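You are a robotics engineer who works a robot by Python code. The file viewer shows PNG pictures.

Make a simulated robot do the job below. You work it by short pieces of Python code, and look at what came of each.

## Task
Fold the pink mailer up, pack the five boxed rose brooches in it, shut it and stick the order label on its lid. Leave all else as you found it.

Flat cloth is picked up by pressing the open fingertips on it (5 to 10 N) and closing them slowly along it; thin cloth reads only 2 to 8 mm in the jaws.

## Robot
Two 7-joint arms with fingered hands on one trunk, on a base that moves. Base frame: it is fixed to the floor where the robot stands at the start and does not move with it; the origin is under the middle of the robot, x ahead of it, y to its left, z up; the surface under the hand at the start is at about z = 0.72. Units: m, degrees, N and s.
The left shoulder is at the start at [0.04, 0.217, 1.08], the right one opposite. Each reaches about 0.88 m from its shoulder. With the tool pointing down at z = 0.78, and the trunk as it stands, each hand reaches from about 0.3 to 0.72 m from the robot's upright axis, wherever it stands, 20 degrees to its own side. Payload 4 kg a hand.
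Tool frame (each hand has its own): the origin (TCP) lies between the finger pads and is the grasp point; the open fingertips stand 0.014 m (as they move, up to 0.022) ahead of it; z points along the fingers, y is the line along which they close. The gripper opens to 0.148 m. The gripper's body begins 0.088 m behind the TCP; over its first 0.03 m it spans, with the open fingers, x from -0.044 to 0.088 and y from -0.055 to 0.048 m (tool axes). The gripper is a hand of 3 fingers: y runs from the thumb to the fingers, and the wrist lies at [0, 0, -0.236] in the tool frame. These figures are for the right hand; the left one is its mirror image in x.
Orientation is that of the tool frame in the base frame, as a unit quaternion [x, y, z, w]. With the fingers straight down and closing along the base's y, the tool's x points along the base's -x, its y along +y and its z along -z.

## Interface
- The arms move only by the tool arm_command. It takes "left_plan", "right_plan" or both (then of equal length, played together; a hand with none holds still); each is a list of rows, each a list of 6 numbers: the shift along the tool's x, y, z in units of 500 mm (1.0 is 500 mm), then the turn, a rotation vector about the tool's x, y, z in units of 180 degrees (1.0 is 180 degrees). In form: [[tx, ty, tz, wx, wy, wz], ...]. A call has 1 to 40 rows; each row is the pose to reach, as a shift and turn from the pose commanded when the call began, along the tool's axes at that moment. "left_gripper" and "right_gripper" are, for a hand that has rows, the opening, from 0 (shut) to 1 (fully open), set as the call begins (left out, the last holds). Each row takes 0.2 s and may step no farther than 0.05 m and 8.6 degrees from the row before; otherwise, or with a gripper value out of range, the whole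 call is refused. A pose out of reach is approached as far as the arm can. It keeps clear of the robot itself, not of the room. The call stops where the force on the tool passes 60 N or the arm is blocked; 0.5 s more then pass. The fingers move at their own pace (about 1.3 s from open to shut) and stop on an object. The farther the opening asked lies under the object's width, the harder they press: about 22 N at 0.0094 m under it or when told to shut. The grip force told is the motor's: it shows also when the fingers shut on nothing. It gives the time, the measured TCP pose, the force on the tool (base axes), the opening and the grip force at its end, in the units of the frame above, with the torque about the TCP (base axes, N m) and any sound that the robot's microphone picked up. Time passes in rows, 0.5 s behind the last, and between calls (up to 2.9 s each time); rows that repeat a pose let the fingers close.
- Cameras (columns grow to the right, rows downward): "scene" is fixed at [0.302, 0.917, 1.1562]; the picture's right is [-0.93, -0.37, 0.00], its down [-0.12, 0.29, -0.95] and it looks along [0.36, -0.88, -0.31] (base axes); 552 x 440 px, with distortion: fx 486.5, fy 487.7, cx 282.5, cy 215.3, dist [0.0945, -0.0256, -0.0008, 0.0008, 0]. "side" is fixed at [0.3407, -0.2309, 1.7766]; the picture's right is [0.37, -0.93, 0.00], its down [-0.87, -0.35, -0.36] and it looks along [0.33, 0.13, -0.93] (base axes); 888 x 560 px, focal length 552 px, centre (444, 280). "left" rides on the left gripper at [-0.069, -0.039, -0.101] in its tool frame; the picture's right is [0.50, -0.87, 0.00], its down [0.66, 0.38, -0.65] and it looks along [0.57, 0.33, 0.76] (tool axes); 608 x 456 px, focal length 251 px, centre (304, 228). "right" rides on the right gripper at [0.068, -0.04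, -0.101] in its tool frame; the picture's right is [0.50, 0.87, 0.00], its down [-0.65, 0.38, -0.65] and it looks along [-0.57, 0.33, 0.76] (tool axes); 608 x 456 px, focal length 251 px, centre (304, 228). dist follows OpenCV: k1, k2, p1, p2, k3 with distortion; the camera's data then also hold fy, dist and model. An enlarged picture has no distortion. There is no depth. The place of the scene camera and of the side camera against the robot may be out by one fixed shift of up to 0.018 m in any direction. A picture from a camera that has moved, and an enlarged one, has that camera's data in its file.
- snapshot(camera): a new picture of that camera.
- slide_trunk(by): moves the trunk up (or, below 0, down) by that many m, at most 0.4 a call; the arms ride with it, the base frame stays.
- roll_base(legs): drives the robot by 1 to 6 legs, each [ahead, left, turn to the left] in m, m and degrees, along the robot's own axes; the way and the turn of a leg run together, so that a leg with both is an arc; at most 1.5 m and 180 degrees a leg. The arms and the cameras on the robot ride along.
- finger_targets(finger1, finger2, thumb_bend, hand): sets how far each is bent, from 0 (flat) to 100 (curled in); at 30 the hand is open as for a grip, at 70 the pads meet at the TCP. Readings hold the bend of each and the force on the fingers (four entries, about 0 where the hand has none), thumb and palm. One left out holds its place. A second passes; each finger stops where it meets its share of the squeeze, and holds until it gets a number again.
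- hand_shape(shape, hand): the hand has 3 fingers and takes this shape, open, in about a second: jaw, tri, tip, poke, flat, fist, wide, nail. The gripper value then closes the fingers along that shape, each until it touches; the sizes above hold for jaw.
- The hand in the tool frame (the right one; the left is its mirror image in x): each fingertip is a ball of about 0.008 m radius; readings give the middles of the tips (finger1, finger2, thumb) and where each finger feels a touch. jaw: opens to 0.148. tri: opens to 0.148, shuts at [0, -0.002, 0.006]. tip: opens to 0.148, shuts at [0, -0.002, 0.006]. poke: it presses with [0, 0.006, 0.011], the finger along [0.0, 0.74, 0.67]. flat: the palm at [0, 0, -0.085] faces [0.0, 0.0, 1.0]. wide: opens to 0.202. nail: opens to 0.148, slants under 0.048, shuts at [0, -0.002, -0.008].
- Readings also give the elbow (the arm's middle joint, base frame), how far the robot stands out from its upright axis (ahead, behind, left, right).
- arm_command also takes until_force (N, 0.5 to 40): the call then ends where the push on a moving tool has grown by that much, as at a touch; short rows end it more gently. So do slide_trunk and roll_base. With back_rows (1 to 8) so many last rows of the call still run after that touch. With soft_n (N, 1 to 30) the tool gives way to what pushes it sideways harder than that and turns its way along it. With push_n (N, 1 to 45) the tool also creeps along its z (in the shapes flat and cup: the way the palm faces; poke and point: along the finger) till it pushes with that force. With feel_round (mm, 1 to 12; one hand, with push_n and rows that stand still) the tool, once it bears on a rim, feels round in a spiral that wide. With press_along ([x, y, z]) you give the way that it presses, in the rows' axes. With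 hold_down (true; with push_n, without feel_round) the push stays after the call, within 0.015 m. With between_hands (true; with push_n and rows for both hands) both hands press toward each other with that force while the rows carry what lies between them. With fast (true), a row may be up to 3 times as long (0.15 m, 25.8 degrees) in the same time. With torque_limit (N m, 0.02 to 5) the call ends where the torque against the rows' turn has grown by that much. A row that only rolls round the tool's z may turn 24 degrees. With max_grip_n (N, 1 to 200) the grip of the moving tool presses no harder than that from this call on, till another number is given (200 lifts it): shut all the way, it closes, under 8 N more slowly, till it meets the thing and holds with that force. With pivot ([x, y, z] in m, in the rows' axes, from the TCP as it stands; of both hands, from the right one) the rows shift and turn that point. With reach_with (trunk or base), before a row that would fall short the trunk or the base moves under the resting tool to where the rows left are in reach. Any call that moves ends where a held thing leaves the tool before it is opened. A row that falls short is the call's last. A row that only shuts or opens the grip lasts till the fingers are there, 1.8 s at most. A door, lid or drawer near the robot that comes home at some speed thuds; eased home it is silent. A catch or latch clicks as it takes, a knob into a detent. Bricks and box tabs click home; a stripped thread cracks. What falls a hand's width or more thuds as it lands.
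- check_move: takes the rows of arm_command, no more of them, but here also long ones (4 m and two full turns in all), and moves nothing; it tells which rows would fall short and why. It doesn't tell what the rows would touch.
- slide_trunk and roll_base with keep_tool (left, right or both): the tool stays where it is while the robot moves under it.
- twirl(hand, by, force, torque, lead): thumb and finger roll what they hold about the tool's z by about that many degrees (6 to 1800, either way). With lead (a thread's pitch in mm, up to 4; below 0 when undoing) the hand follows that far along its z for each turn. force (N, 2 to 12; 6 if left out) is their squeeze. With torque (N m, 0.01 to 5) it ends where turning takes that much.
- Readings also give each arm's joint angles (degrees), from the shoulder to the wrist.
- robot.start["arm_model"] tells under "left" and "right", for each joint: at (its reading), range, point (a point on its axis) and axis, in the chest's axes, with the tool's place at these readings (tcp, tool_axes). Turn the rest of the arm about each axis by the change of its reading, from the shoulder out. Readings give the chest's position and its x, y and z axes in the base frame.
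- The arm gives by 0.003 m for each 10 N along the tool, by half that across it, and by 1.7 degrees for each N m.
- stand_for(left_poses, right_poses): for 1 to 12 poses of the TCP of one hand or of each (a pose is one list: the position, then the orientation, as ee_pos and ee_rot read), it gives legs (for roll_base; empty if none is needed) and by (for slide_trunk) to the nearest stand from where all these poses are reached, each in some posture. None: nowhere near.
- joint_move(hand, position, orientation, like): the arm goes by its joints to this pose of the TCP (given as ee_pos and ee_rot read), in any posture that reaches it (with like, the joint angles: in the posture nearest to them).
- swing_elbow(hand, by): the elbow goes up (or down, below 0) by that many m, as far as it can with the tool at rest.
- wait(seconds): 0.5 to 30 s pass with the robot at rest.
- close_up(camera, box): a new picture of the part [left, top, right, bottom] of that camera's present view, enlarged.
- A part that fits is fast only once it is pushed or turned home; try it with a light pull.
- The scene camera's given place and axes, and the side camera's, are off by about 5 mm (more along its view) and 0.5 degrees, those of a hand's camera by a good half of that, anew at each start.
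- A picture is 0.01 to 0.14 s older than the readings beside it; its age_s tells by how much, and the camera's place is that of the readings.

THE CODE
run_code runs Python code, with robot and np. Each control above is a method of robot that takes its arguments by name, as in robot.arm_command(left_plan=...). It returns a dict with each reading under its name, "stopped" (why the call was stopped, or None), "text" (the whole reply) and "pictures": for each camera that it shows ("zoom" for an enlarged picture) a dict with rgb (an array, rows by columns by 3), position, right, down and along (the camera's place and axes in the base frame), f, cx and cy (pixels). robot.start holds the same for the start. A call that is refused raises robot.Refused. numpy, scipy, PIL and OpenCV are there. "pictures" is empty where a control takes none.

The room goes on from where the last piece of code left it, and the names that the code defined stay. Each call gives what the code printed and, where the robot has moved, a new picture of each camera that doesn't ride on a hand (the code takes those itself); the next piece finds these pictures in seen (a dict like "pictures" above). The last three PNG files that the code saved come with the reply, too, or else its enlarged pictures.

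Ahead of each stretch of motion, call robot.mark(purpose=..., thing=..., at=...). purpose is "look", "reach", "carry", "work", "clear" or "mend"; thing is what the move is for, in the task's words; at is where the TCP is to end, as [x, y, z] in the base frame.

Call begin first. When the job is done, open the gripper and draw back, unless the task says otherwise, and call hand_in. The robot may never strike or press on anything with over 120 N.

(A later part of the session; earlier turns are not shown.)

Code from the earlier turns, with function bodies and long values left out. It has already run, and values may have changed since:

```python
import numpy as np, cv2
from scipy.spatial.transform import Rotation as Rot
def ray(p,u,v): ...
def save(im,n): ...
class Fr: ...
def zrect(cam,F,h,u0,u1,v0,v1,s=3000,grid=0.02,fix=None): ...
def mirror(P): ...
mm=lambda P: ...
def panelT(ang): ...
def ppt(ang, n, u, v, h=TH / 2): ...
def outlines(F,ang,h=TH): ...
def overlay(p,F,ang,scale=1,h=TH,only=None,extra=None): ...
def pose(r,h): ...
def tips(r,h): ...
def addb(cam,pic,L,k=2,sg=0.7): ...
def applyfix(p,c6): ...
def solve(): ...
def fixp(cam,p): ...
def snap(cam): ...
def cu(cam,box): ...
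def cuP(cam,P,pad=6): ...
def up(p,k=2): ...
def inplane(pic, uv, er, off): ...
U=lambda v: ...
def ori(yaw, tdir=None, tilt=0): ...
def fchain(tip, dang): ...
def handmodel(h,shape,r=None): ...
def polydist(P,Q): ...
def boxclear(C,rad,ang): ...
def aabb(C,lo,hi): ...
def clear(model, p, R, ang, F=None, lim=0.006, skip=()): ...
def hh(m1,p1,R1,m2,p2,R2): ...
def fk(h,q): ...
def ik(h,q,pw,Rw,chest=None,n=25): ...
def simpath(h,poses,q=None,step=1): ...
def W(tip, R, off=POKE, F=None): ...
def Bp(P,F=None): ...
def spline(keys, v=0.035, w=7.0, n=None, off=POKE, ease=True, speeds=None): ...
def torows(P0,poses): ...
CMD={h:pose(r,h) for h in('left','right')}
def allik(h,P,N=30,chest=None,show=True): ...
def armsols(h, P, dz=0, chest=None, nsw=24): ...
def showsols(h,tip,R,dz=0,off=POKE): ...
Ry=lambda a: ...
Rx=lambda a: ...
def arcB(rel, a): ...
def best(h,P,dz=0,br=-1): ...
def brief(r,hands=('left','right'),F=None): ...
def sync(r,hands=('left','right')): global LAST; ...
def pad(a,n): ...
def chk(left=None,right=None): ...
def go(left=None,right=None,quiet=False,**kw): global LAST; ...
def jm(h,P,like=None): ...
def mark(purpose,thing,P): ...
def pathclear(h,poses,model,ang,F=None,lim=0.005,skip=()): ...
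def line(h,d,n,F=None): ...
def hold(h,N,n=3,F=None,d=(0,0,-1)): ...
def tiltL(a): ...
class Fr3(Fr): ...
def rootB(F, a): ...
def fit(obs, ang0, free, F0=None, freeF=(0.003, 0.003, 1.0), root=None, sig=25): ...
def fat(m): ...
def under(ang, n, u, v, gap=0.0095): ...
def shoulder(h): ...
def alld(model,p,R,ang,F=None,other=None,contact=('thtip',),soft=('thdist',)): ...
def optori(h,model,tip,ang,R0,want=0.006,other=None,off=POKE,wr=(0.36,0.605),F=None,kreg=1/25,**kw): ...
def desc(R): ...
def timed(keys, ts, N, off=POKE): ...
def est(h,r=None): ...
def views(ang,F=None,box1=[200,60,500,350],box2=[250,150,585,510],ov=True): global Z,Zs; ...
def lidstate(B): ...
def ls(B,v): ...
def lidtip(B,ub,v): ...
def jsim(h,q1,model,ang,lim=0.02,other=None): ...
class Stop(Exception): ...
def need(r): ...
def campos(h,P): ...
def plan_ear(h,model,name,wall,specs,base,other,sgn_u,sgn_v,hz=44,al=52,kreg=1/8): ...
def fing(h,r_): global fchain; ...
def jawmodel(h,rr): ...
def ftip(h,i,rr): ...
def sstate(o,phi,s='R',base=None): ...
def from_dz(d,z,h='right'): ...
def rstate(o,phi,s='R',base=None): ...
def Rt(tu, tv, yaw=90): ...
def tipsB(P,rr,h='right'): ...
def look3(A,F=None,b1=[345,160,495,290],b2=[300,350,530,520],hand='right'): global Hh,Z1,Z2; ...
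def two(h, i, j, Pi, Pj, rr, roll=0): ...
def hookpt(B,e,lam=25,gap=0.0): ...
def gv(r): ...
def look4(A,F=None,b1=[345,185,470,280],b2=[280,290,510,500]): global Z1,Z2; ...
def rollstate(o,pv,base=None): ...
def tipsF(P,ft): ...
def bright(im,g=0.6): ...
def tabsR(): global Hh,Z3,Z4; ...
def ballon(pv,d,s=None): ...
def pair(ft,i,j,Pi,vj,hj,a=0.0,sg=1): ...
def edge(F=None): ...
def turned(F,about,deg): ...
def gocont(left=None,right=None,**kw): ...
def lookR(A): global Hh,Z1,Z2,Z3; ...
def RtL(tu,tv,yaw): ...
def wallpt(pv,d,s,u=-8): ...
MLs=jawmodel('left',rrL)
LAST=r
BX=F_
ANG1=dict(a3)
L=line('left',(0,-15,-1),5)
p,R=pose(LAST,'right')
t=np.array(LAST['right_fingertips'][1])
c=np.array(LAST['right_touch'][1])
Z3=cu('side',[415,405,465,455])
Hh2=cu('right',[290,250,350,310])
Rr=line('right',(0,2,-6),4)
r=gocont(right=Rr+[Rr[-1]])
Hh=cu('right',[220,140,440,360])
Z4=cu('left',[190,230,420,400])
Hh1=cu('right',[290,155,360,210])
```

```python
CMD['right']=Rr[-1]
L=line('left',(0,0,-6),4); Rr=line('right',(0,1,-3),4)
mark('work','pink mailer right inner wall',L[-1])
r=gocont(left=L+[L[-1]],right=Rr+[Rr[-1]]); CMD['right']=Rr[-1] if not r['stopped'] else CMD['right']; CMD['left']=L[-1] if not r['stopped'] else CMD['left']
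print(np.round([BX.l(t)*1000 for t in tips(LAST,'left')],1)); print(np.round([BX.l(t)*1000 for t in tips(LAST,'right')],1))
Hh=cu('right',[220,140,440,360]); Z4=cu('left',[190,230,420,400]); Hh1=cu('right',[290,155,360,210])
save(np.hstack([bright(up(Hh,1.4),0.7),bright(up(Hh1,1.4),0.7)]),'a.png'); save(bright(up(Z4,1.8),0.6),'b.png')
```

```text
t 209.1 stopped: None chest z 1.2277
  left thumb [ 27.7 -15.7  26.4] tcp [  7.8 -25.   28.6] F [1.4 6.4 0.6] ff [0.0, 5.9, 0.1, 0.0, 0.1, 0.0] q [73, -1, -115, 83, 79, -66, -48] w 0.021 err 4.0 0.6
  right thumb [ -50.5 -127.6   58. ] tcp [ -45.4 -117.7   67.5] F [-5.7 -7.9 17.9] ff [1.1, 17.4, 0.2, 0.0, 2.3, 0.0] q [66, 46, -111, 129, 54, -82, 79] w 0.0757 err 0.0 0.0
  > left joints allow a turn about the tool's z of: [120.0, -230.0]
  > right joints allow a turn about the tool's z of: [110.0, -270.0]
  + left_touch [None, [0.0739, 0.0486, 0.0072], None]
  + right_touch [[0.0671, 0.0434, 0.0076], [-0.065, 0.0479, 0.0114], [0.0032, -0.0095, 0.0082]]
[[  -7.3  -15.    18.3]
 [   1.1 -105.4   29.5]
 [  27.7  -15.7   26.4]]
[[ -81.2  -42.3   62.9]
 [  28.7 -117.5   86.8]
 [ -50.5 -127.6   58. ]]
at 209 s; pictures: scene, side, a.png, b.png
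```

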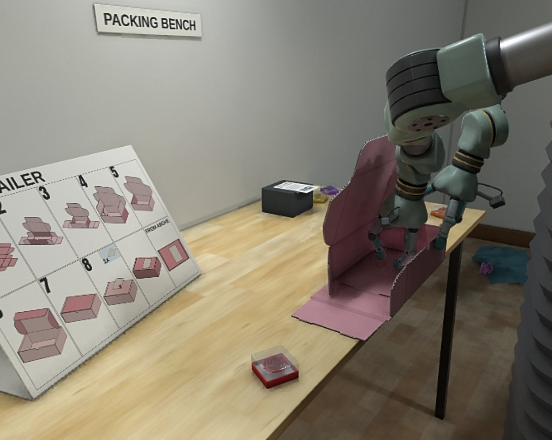

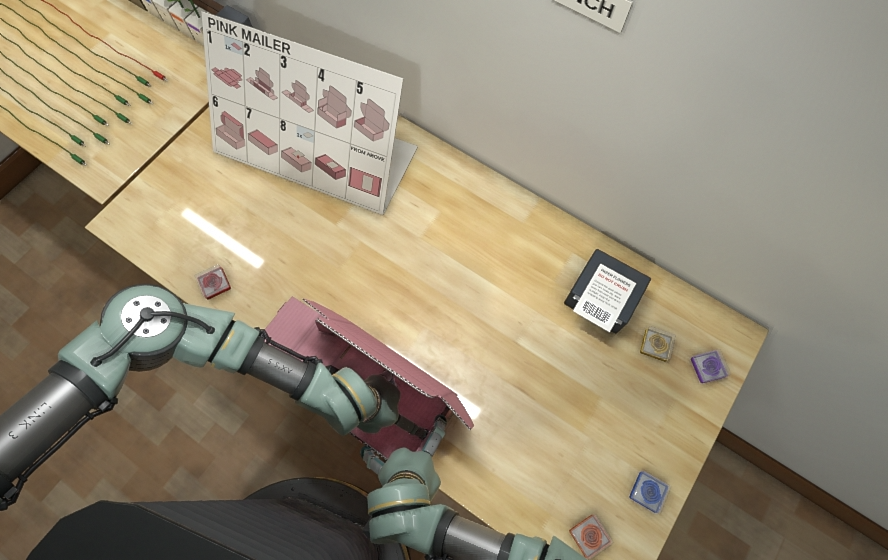

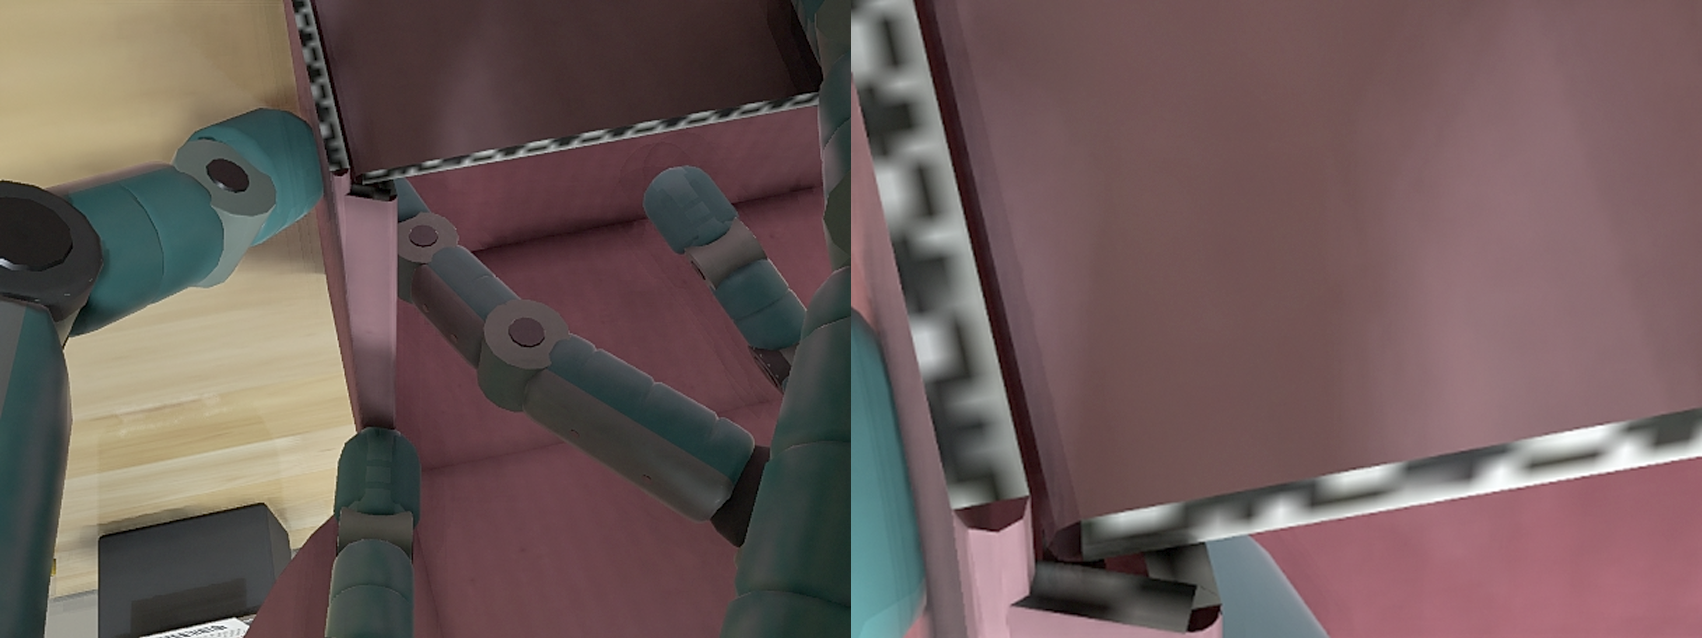

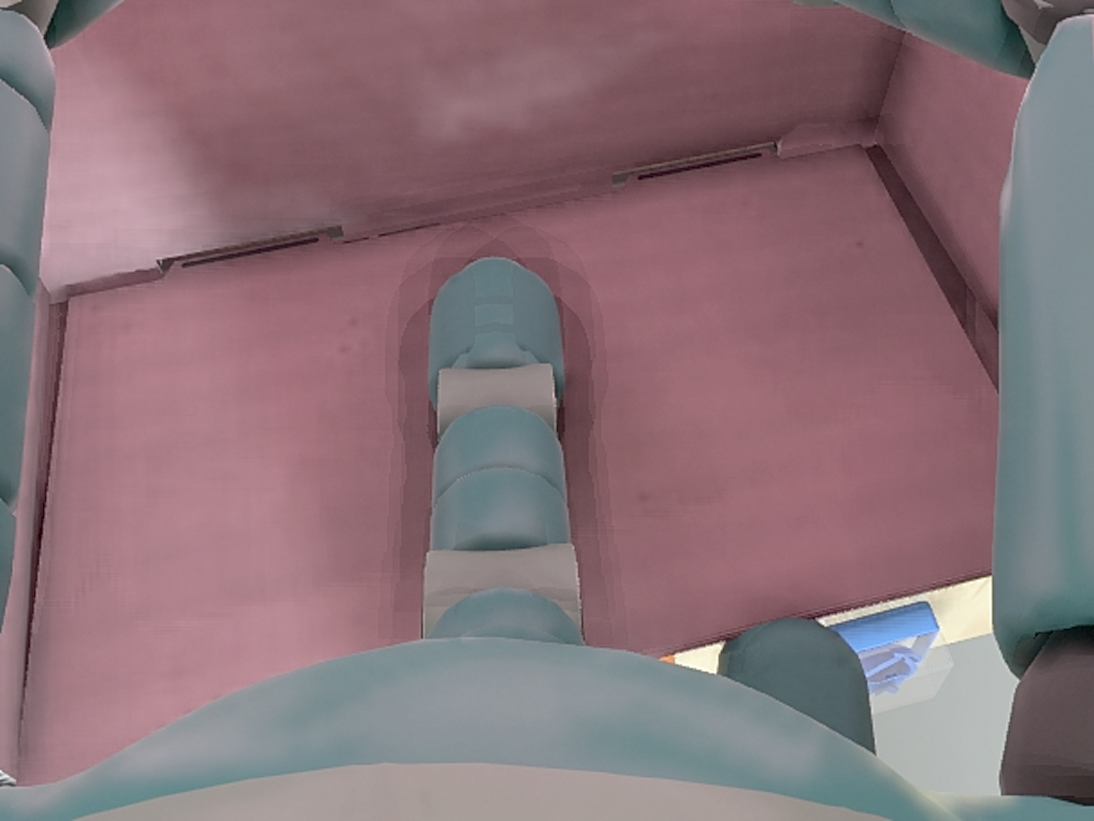

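```python
Za=cu('left',[215,268,275,298]); Zb=cu('left',[312,252,372,282]); Z1=cu('scene',[372,238,412,268])
save(np.vstack([bright(up(Za,1.6),0.6),bright(up(Zb,1.6),0.6)]),'a.png'); save(bright(up(Z1,1.6),0.6),'b.png')
print(Za['rgb'].shape, BX.l(Za['position'])*1000)
print(LAST['text'])
```

```text
(456, 608, 3) [ -9.77474249  62.94414094 121.21436331]
t: 209.1
left_ee_pos: [0.4534, -0.0977, 0.7479]
left_ee_rot: [0.791, -0.6, 0.119, 0.001]
left_force: [2.8, 5.9, 0.6]
left_moment: [-0.05, 0.06, 0.09]
left_gripper_width: 0.021
left_gripper_force: 2.9
left_shape: fingers
left_bend: [63.0, 31.0, 63.0]
left_finger forces: [0.0, 5.9, 0.1, 0.0, 0.1, 0.0]
left_fingertips: [[-0.0175, 0.0097, 0.0058], [0.0671, 0.0444, 0.0057], [0.0005, -0.0214, 0.0055]]
left_touch: [-, [0.0739, 0.0486, 0.0072], -]
left_joint angles: [72.7, -0.8, -115.3, 83.0, 78.9, -66.4, -48.1]
left_elbow: [0.386, 0.1843, 1.1094]
right_ee_pos: [0.3811, -0.1764, 0.7868]
right_ee_rot: [0.389, 0.905, 0.11, 0.134]
right_force: [-7.3, -6.5, 17.9]
right_moment: [-0.13, -1.33, -0.33]
right_gripper_width: 0.0757
right_gripper_force: 11.0
right_shape: fingers
right_bend: [29.0, 33.0, 68.0]
right_finger forces: [1.1, 17.4, 0.2, 0.0, 2.3, 0.0]
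right_fingertips: [[0.0726, 0.0411, 0.006], [-0.0627, 0.0438, 0.0041], [0.0, -0.0135, 0.0058]]
right_touch: [[0.0671, 0.0434, 0.0076], [-0.065, 0.0479, 0.0114], [0.0032, -0.0095, 0.0082]]
right_joint angles: [66.3, 45.9, -111.2, 128.8, 54.4, -82.1, 78.9]
right_elbow: [0.287, -0.457, 1.1097]
left joints allow a turn about the tool's z of: [120.0, -230.0]
right joints allow a turn about the tool's z of: [110.0, -270.0]
trunk travel left (down, up): [-0.397, 0.109]
robot x, y, heading: [0.004, -0.0, -0.0]
stands out: [0.51, 0.276, 0.279, 0.533]
chest position: [0.0037, -0.0016, 1.2277]
chest axes: [[1.0, -0.0001, -0.0021], [0.0001, 1.0, 0.001], [0.0021, -0.001, 1.0]]
at 209 s; pictures: a.png, b.png
```

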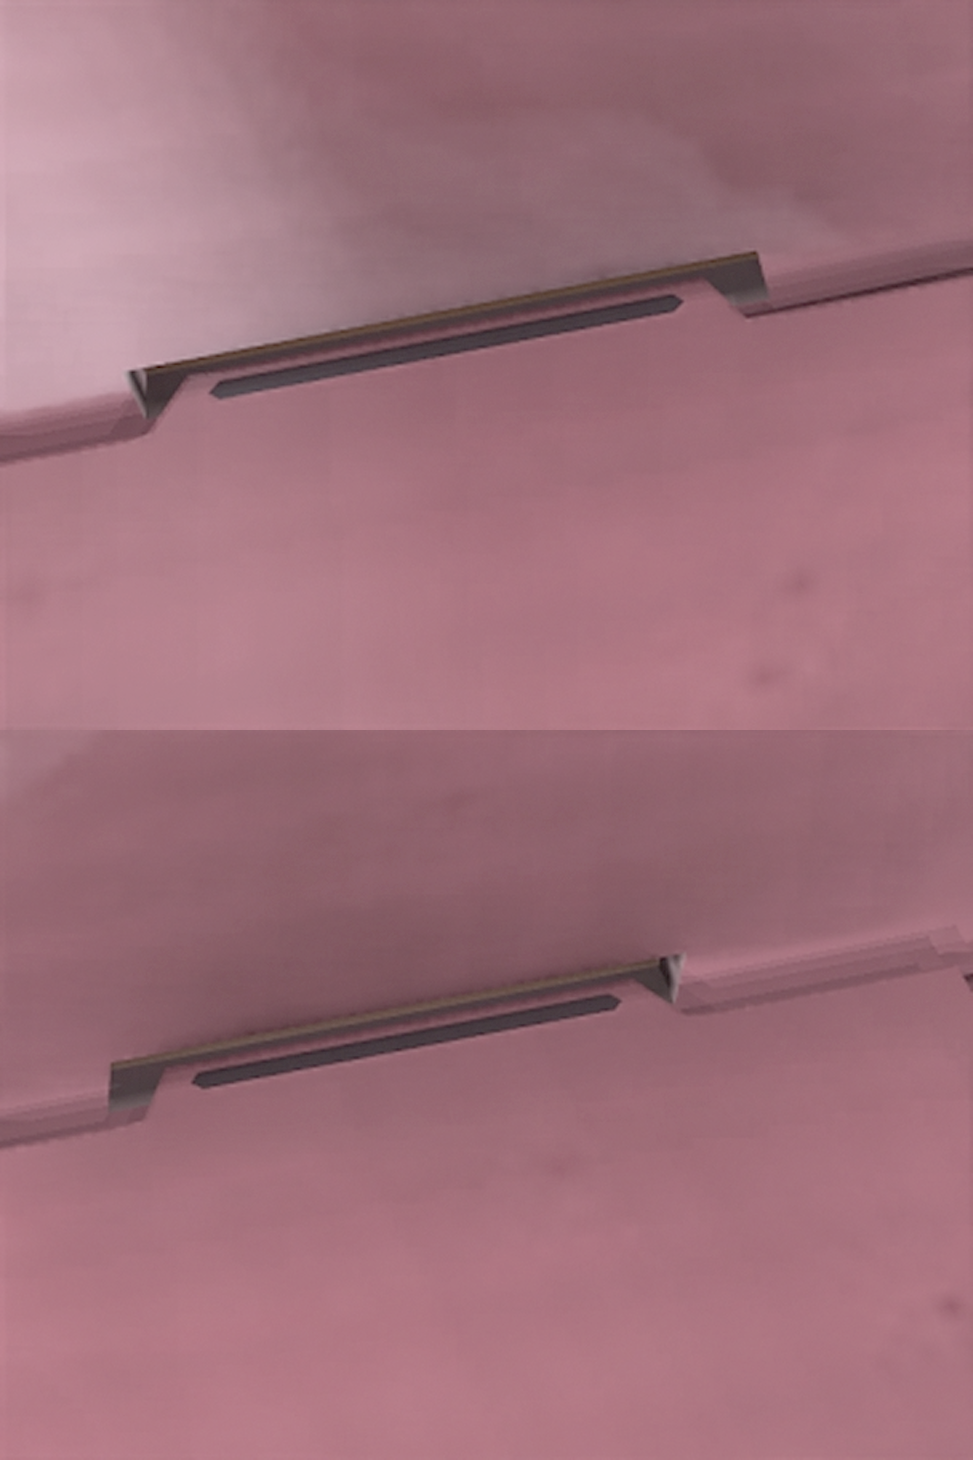

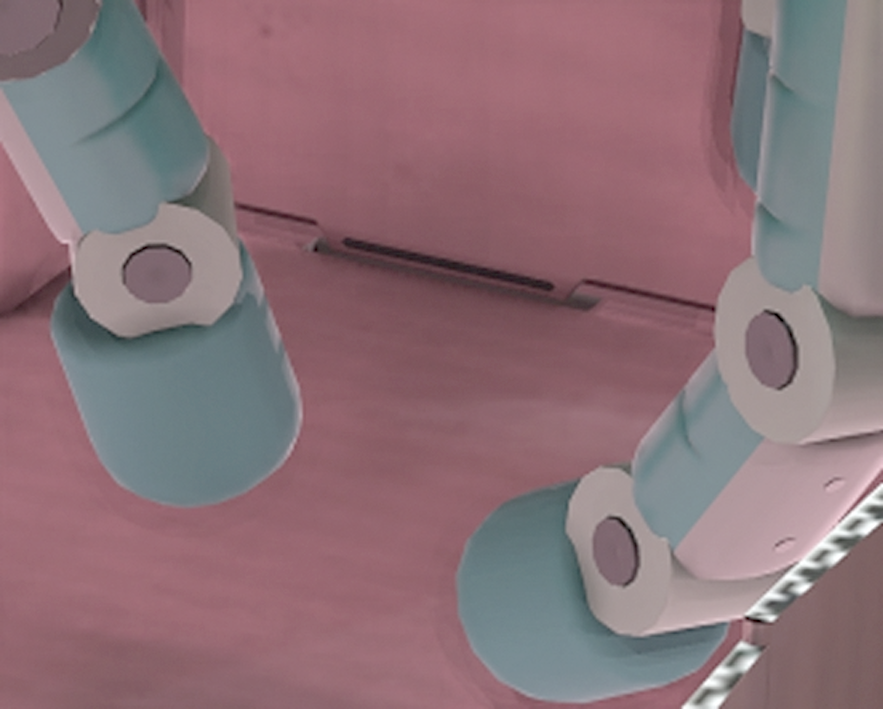

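```python
def gk(left=None,right=None,**kw):
    # like gocont, but keeps the commanded poses as bookkeeping when the call ran to its end
    r=gocont(left,right,**kw)
    if not r['stopped'] and not kw.get('push_n') and not kw.get('soft_n'):
        if left: CMD['left']=left[-1]
        if right: CMD['right']=right[-1]
    return r
def TT():
    for h in('left','right'): print(h,np.round([BX.l(t)*1000 for t in tips(LAST,h)],1).tolist(),LAST[h+'_bend'] if h+'_bend' in LAST else '')
Rr=line('right',(0,0,-6),4)
mark('work','pink mailer right inner wall',Rr[-1])
r=gk(right=Rr+[Rr[-1]]); TT()
Hh=cu('right',[220,140,440,360]); Hh1=cu('right',[290,160,360,215]); Za=cu('left',[215,268,275,298]); Zb=cu('left',[312,252,372,282])
save(np.hstack([bright(up(Hh,1.4),0.7),bright(up(Hh1,1.4),0.7)]),'a.png'); save(np.hstack([bright(up(Za,1.4),0.6),bright(up(Zb,1.4),0.6)]),'b.png')
```

```text
t 210.7 stopped: None chest z 1.2277
  left thumb [ 25.6 -16.8  26.3] tcp [  5.6 -25.9  28.6] F [-2.2  4.5 -0.9] ff [0.0, 5.0, 0.0, 0.0, 0.1, 0.0] q [73, -1, -115, 83, 79, -66, -48] w 0.021 err 1.8 0.3
  right thumb [ -48.2 -128.3   54.4] tcp [ -42.8 -118.1   62.2] F [-4.2 -6.8 18.1] ff [0.1, 17.6, 0.1, 0.0, 2.9, 0.0] q [66, 46, -111, 128, 53, -82, 79] w 0.0745 err 0.0 0.0
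  > right joints allow a turn about the tool's z of: [110.0, -270.0]
  + left_touch [None, [0.0754, 0.0416, 0.0073], None]
  + right_touch [None, [-0.0673, 0.0498, 0.0075], [0.0036, -0.0085, 0.0054]]
left [[-9.4, -15.8, 18.4], [5.3, -104.0, 28.8], [25.6, -16.8, 26.3]] [63.0, 32.0, 63.0]
right [[-77.4, -43.4, 57.1], [36.7, -117.7, 86.1], [-48.2, -128.3, 54.4]] [30.0, 30.0, 65.0]
at 211 s; pictures: scene, side, a.png, b.png
```

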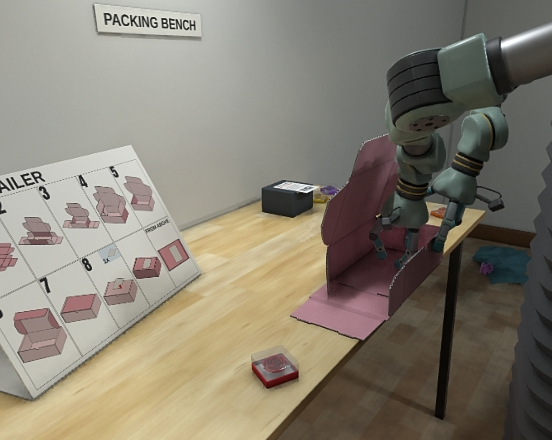

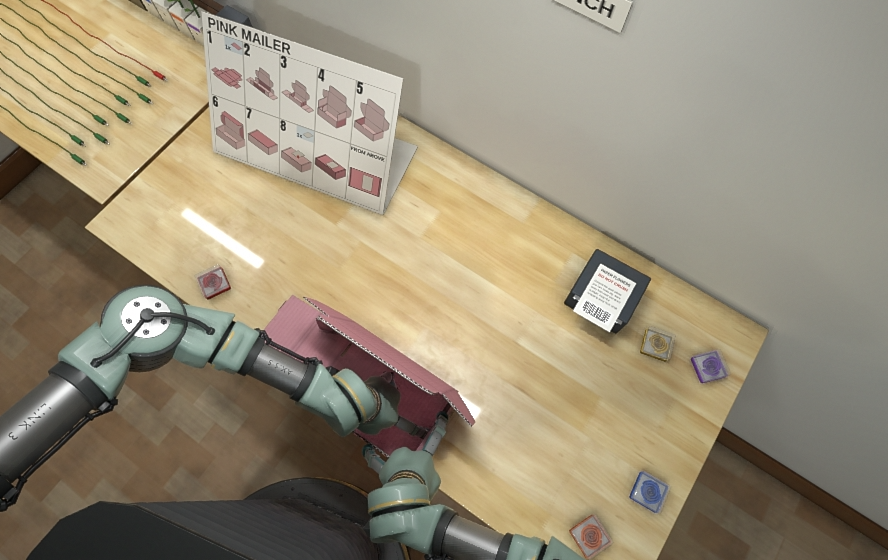

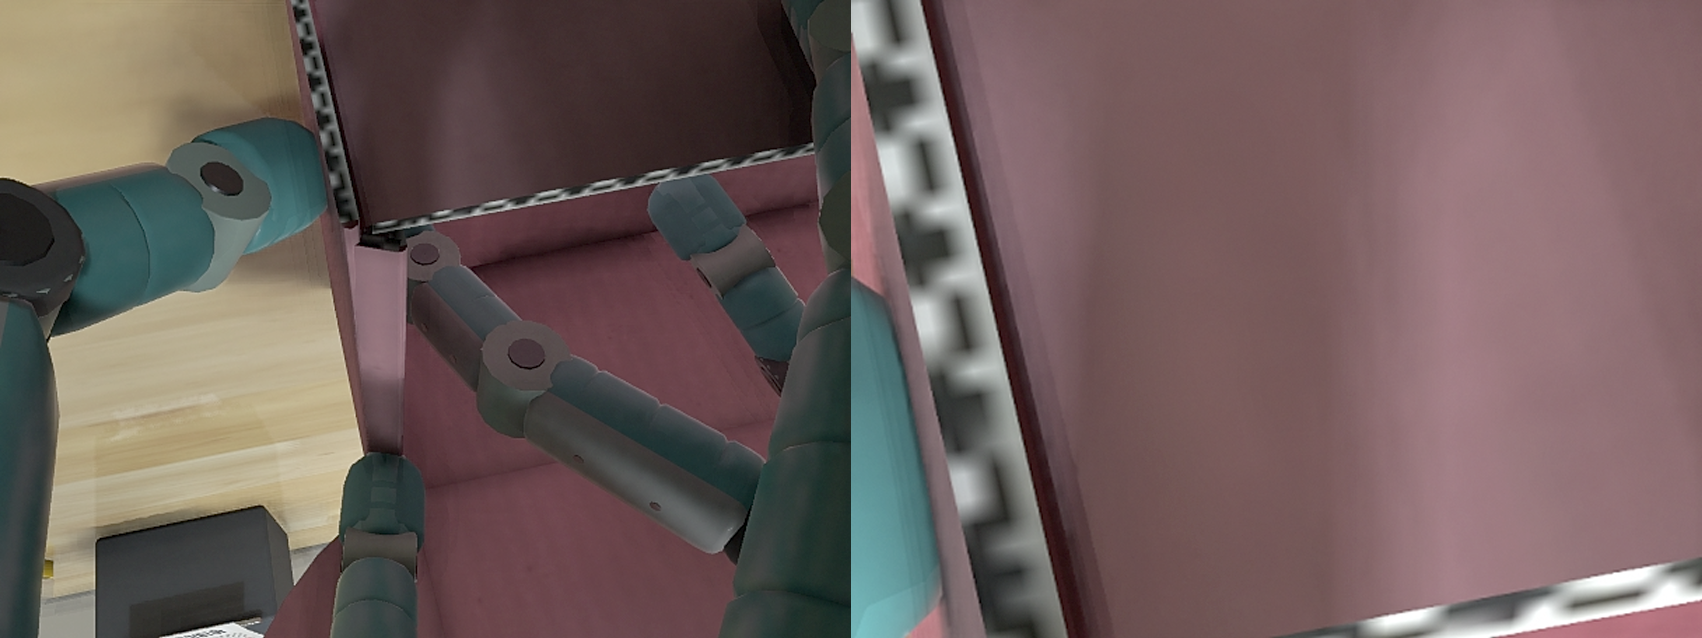

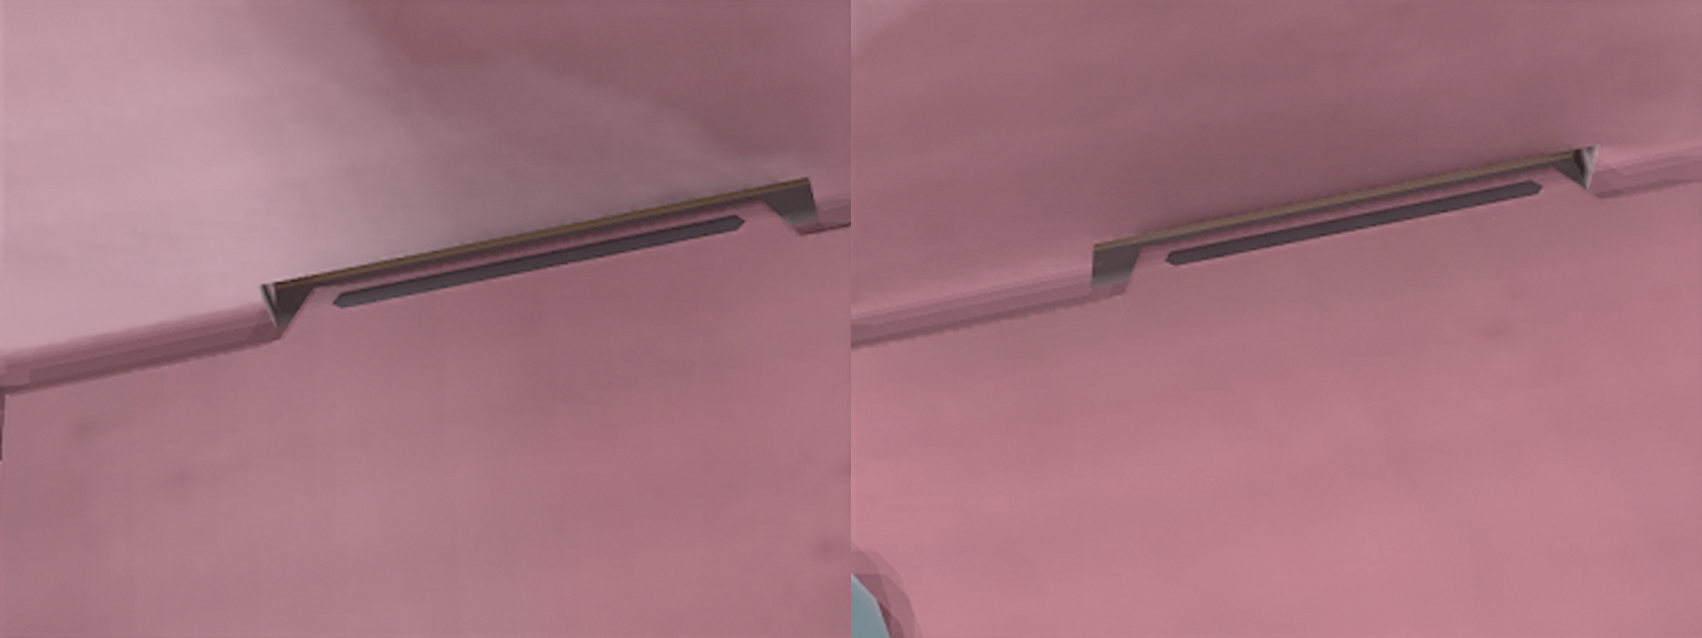

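```python
Hh1=cu('right',[295,195,345,232]); Z1=cu('scene',[300,125,470,345]); Z2=cu('side',[260,280,520,500])
save(bright(up(Hh1,1.6),0.6),'a.png'); save(up(Z1,2.4),'b.png'); save(up(Z2,1.6),'c.png')
print(Z1['rgb'].shape,Z2['rgb'].shape,Hh1['rgb'].shape)
```

```text
(443, 552, 3) (560, 888, 3) (456, 608, 3)
at 211 s; pictures: a.png, b.png, c.png
```

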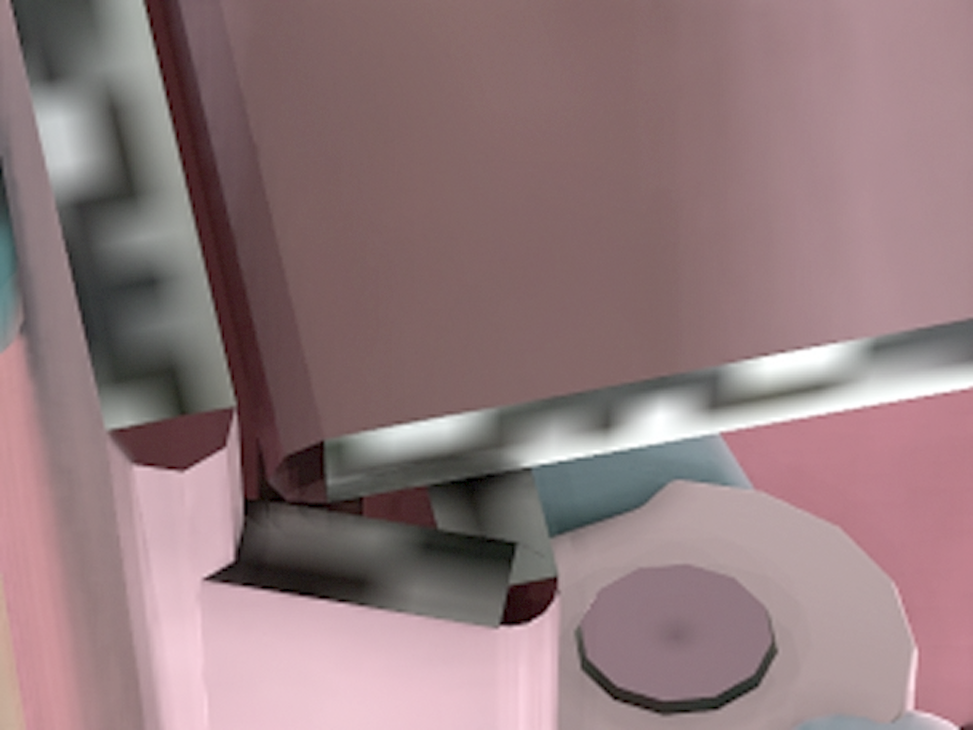

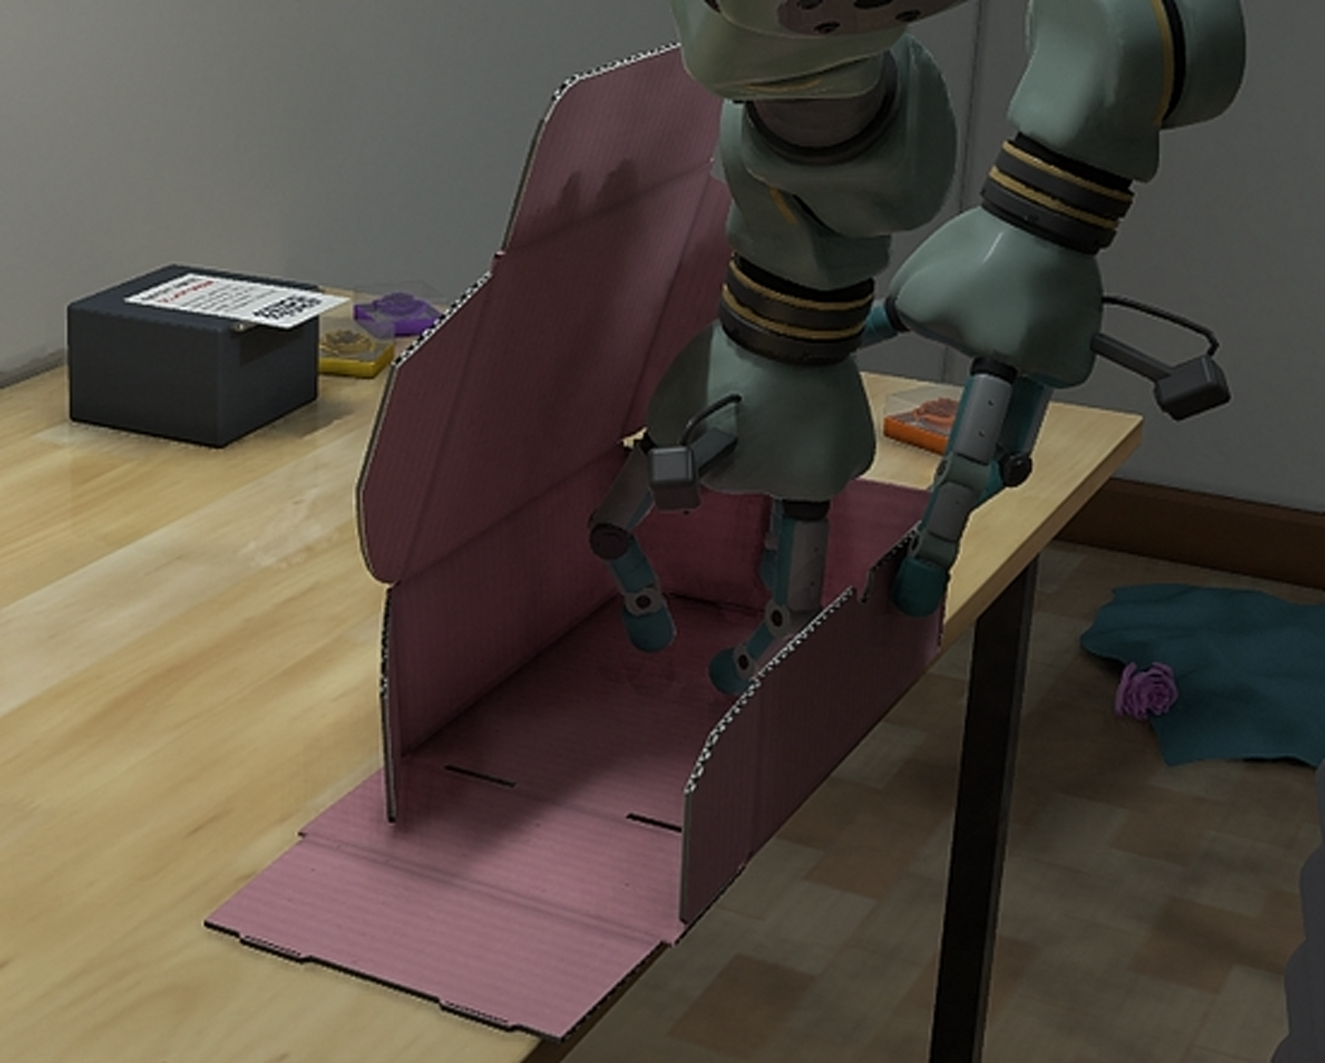

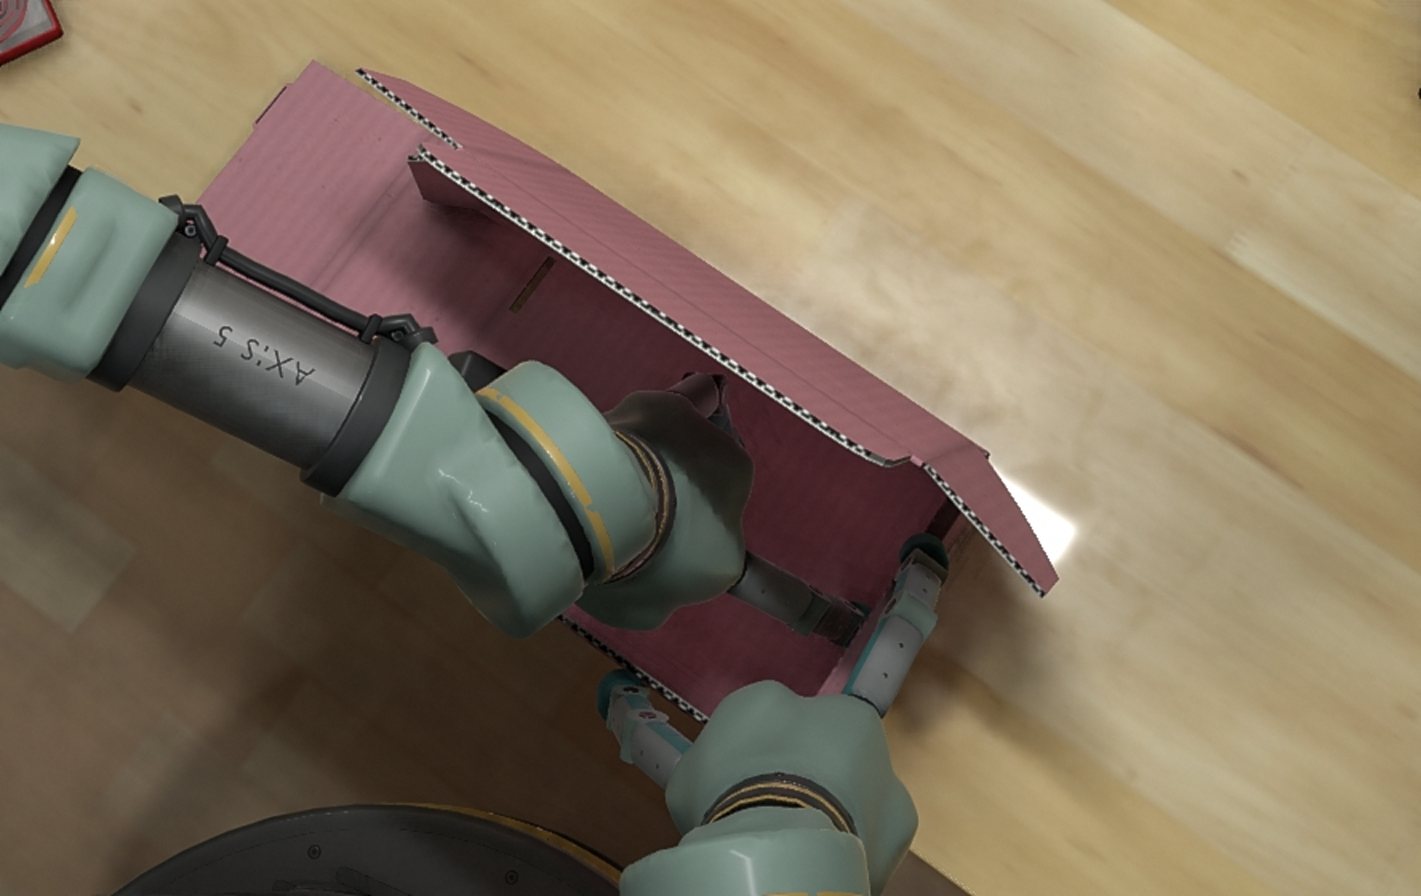

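```python
A=dict(ANG1); A.update(oR=90,sR=70,iR=110,F=90)
obs=[(Z1,2.4,'iL',70.5,273.8,3,205,922),(Z1,2.4,'iL',-70.5,273.8,3,562,1035),(Z1,2.4,'oL',77.6,195,3,299,833),(Z2,1.6,'iL',70.5,273.8,3,314,60),
 (Z2,1.6,'base',55,113.5,3,551,259),(Z2,1.6,'base',25,113.5,3,513,310),
 (Z2,1.6,'fR',268.7,-174,0,1058,579),(Z2,1.6,'fR',292,-108.7,1.5,926,468),(Z2,1.6,'fL',268.7,174,1.5,358,71),(Z2,1.6,'fL',292,108.7,1.5,459,147),(Z2,1.6,'B',150,-117,0,988,452),
 (Z1,2.4,'fL',292,108.7,1.5,491,273),(Z1,2.4,'B',150,117,1.5,388,587),
 (Hh1,1.6,'sR',-73.6,-195,0,203,579),(Hh1,1.6,'sR',-73.4,-201.5,0,499,626),(Hh1,1.6,'sR',-73.4,-201.5,3,516,544),(Hh1,1.6,'oR',-77.6,-195,0,107,431),(Hh1,1.6,'oR',-77.6,-195,3,233,408),(Hh1,1.6,'F',-150.6,-117,0,323,440),(Hh1,1.6,'F',-150.6,-117,3,328,500)]
F,a,G=fit(obs,A,['B','lid','fR','F','oR','sR'],freeF=(0.01,0.01,3))
def onu(pic,k,px,py,u,F=None):
    F=F or BX; o=F.l(pic['position']); d=F.R.T@ray(pic,px/k,py/k); return (o+d*(u/1000-o[0])/d[0])*1000
for u in (-73.5,):
    p1=onu(Hh1,1.6,203,579,u,F); p2=onu(Hh1,1.6,499,626,u,F); d=p2-p1; print(p1,p2,np.linalg.norm(d),np.degrees(np.arctan2(d[1],d[2])))
    p1=onu(Hh1,1.6,323,440,-77.8,F); p2=onu(Hh1,1.6,972,318,-77.8,F); d=p2-p1; print('front top',p1,p2,np.degrees(np.arctan2(d[1],d[2])))
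    p1=onu(Hh1,1.6,233,408,-77.6,F); p2=onu(Hh1,1.6,145,0,-77.6,F); d=p1-p2; print('outer',p1,p2,np.degrees(np.arctan2(d[1],d[2])))
Fn=F
p,R=pose(LAST,'right'); M=jawmodel('right',0.082)
C=F.l(M[0]@R.T+p)*1000
for n,c in zip(M[2],C):
    if n.startswith('f2'): print(n,c.round())
print(fchain((0.082,0.006),-14))
```

```text
shift [5.2 1.1 0. ] turn 0.66 {'B': 85.3, 'lid': 19.8, 'fR': 10.8, 'F': 92.2, 'eFR': 90.0, 'eBR': 90.0, 'eFL': -2.0, 'eBL': 24.0, 'oR': 90.4, 'sR': 66.3, 'iR': 110.0} res mm [-0.4, -1.1, -0.0, 0.1, -0.3, -1.5, -0.1, -0.0, 0.1, 0.5, 0.0, 0.4, -0.4, -0.3, -1.7, -2.4, -0.6, -0.1, 1.4, 1.6, -0.0, 0.1, -0.1, 0.2, -0.1, 2.3, -0.6, 0.1, -0.1, 0.3, 0.2, -0.6, -0.1, -0.2, 0.4, -0.3, -0.4, -0.2, -0.4, 0.2]
[ -73.5        -119.46122959   77.8448791 ] [ -73.5        -113.98853565   80.15921533] 5.941929916686527 67.07708455411172
front top [ -77.8        -116.92941127   77.95952297] [ -77.8        -104.23814237   77.9060114 ] 90.24158094421959
outer [ -77.6        -118.45162034   76.7300664 ] [ -77.6        -118.34043659   66.54489434] -0.6254294590120899
f2prox [ -35. -136.  151.]
f2prox [ -28. -135.  146.]
f2prox [ -21. -135.  142.]
f2prox [ -13. -134.  137.]
f2prox [  -6. -134.  132.]
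f2prox [   1. -133.  127.]
f2mid [   6. -132.  120.]
f2mid [  10. -131.  113.]
f2mid [  15. -130.  105.]
f2mid [  19. -129.   98.]
f2dist [  22. -128.   94.]
f2dist [  25. -128.   89.]
f2dist [  28. -127.   85.]
f2tip [  30. -126.   81.]
[array([ 0.036, -0.089]), array([ 0.06884357, -0.04740312]), array([ 0.07691964, -0.01437621]), array([0.082, 0.006])]
at 211 s; pictures: none, as the robot has not moved
```

```python
BX=Fn; ANG1.update(a); ANG1['sR']=67; ANG1['iR']=113
def rotabout(P,c,axis,deg,shift=(0,0,0),F=None):
    F=F or BX; Q=Rot.from_rotvec(F.d(U(np.array(axis,float)))*np.radians(deg)).as_matrix()
    return c+Q@(P[0]-c)+F.d(np.array(shift)/1000),Q@P[1]
t=np.array(LAST['right_fingertips'][1]); c=CMD['right'][0]+CMD['right'][1]@t
print(BX.l(c)*1000,t,LAST['right_fingertips'])
n=7
for tot in (20,26):
    Rr=[rotabout(CMD['right'],c,(0,1,0),tot*(i+1)/n,(8*np.radians(tot)*(i+1)/n,0,0)) for i in range(n)]
    M=jawmodel('right',[0.082,0.082,0.017])
    # actual pose = commanded + present deflection
    pa,Ra=pose(LAST,'right'); ca=pa+Ra@t
    Ra_=[rotabout((pa,Ra),ca,(0,1,0),tot*(i+1)/n,(8*np.radians(tot)*(i+1)/n,0,0)) for i in range(n)]
    print(tot,pathclear('right',Ra_,M,ANG1,lim=0.02,skip=('f2tip','f2dist','thtip','thdist','f1tip','f1dist')))
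    print(hh(M,*Ra_[-1],MLs,*pose(LAST,'left')), chk(right=Rr))
    print(np.round([BX.l(Ra_[-1][0]+Ra_[-1][1]@np.array(x))*1000 for x in LAST['right_fingertips']+[[-0.031,0.018,-0.089]]]))
```

```text
[  25.14812842 -115.82252036   69.2978487 ] [-0.0676  0.0482  0.0019] [[0.0714, 0.0409, 0.0063], [-0.0676, 0.0482, 0.0019], [-0.0002, -0.0133, 0.004]]
20 {'F:f1mid': (5.2, 0), 'F:thmid': (17.1, 0), 'eFR:thmid': (15.3, 0), 'oR:thmid': (12.7, 0), 'oR:f2mid': (15.1, 0), 'sR:thmid': (13.8, 1), 'sR:f2mid': (14.2, 0), 'iR:thmid': (18.7, 0), 'iR:f2mid': (15.7, 0)}
(11, 'f1dist', 'palm') every row is in reach
right fingertips at the last pose, as now bent (base frame): [[0.362, -0.096, 0.809], [0.461, -0.192, 0.791], [0.37, -0.183, 0.796]]
[[ -83.  -44.   98.]
 [  33. -119.   86.]
 [ -58. -129.   85.]
 [ -11. -136.  177.]]
26 {'F:f1mid': (6.1, 0), 'F:thmid': (17.1, 0), 'eFR:thmid': (15.3, 0), 'oR:thmid': (12.8, 0), 'oR:f2mid': (15.3, 0), 'sR:thmid': (13.7, 1), 'sR:f2mid': (14.3, 0), 'iR:thmid': (18.7, 0), 'iR:f2mid': (15.8, 0)}
(6, 'f1dist', 'palm') every row is in reach
right fingertips at the last pose, as now bent (base frame): [[0.366, -0.096, 0.821], [0.462, -0.192, 0.791], [0.372, -0.184, 0.805]]
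[[ -81.  -44.  110.]
 [  34. -119.   86.]
 [ -57. -129.   95.]
 [  -1. -136.  181.]]
at 211 s; pictures: scene, side
```

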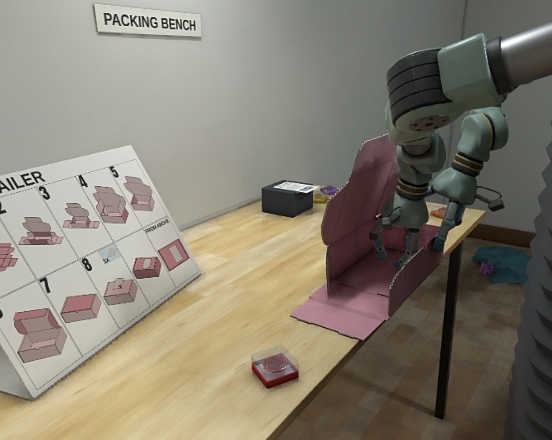

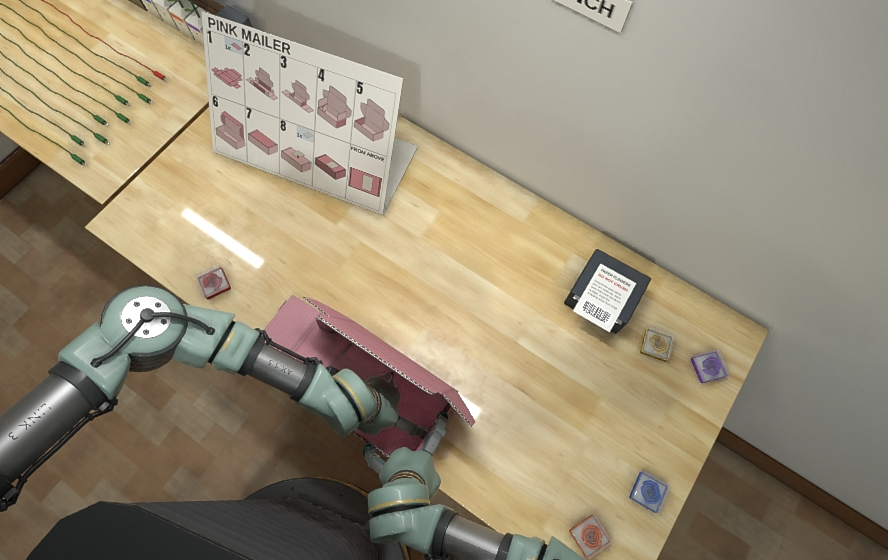

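```python
n=7; tot=22
Rr=[rotabout(CMD['right'],c,(0,1,0),tot*(i+1)/n,(8*np.radians(tot)*(i+1)/n,0,-max(0,i-2)*1.0)) for i in range(n)]
Rr+=[(Rr[-1][0]+BX.d(np.array([0,0,-k])/1000),Rr[-1][1]) for k in (2,4,4)]
mark('work','pink mailer right inner wall',Rr[-1])
r=gk(right=Rr); TT()
def lk():
    global Hh,Hh1,Za,Zb
    Hh=snap('right'); Za=cu('left',[205,258,285,308]); Zb=cu('left',[302,242,382,292])
    save(bright(up(Hh,2),0.7),'a.png'); save(np.hstack([bright(up(Za,1.4),0.6),bright(up(Zb,1.4),0.6)]),'b.png')
lk()
```

```text
resumed at row 10
resumed at row 1
t 215.3 stopped: None chest z 1.2278
  left thumb [ 23.5 -15.9  29. ] tcp [  3.5 -25.   31.2] F [ 1.3  1.  -0.1] ff [0.1, 0.6, 0.1, 0.0, 0.0, 0.0] q [73, -1, -115, 83, 79, -66, -48] w 0.021 err 6.5 0.7
  right thumb [ -61.2 -126.7   82.4] tcp [ -52.9 -116.7   89.6] F [-7.4 -8.7 37. ] ff [0.0, 33.5, 0.0, 0.0, 6.2, 0.0] q [77, 45, -112, 118, 88, -68, 54] w 0.075 err 0.0 0.0
  > right joints allow a turn about the tool's z of: [120.0, -220.0]
  + left_touch [None, [0.0772, 0.0413, 0.0104], None]
  + right_touch [None, [-0.0793, 0.051, 0.0049], [0.0035, -0.0125, 0.0127]]
left [[-11.4, -14.8, 20.9], [0.4, -105.2, 30.5], [23.5, -15.9, 29.0]] [63.0, 31.0, 63.0]
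right [[-86.7, -41.9, 97.7], [36.2, -116.8, 87.2], [-61.2, -126.7, 82.4]] [30.0, 25.0, 67.0]
at 215 s; pictures: scene, side, a.png, b.png
```

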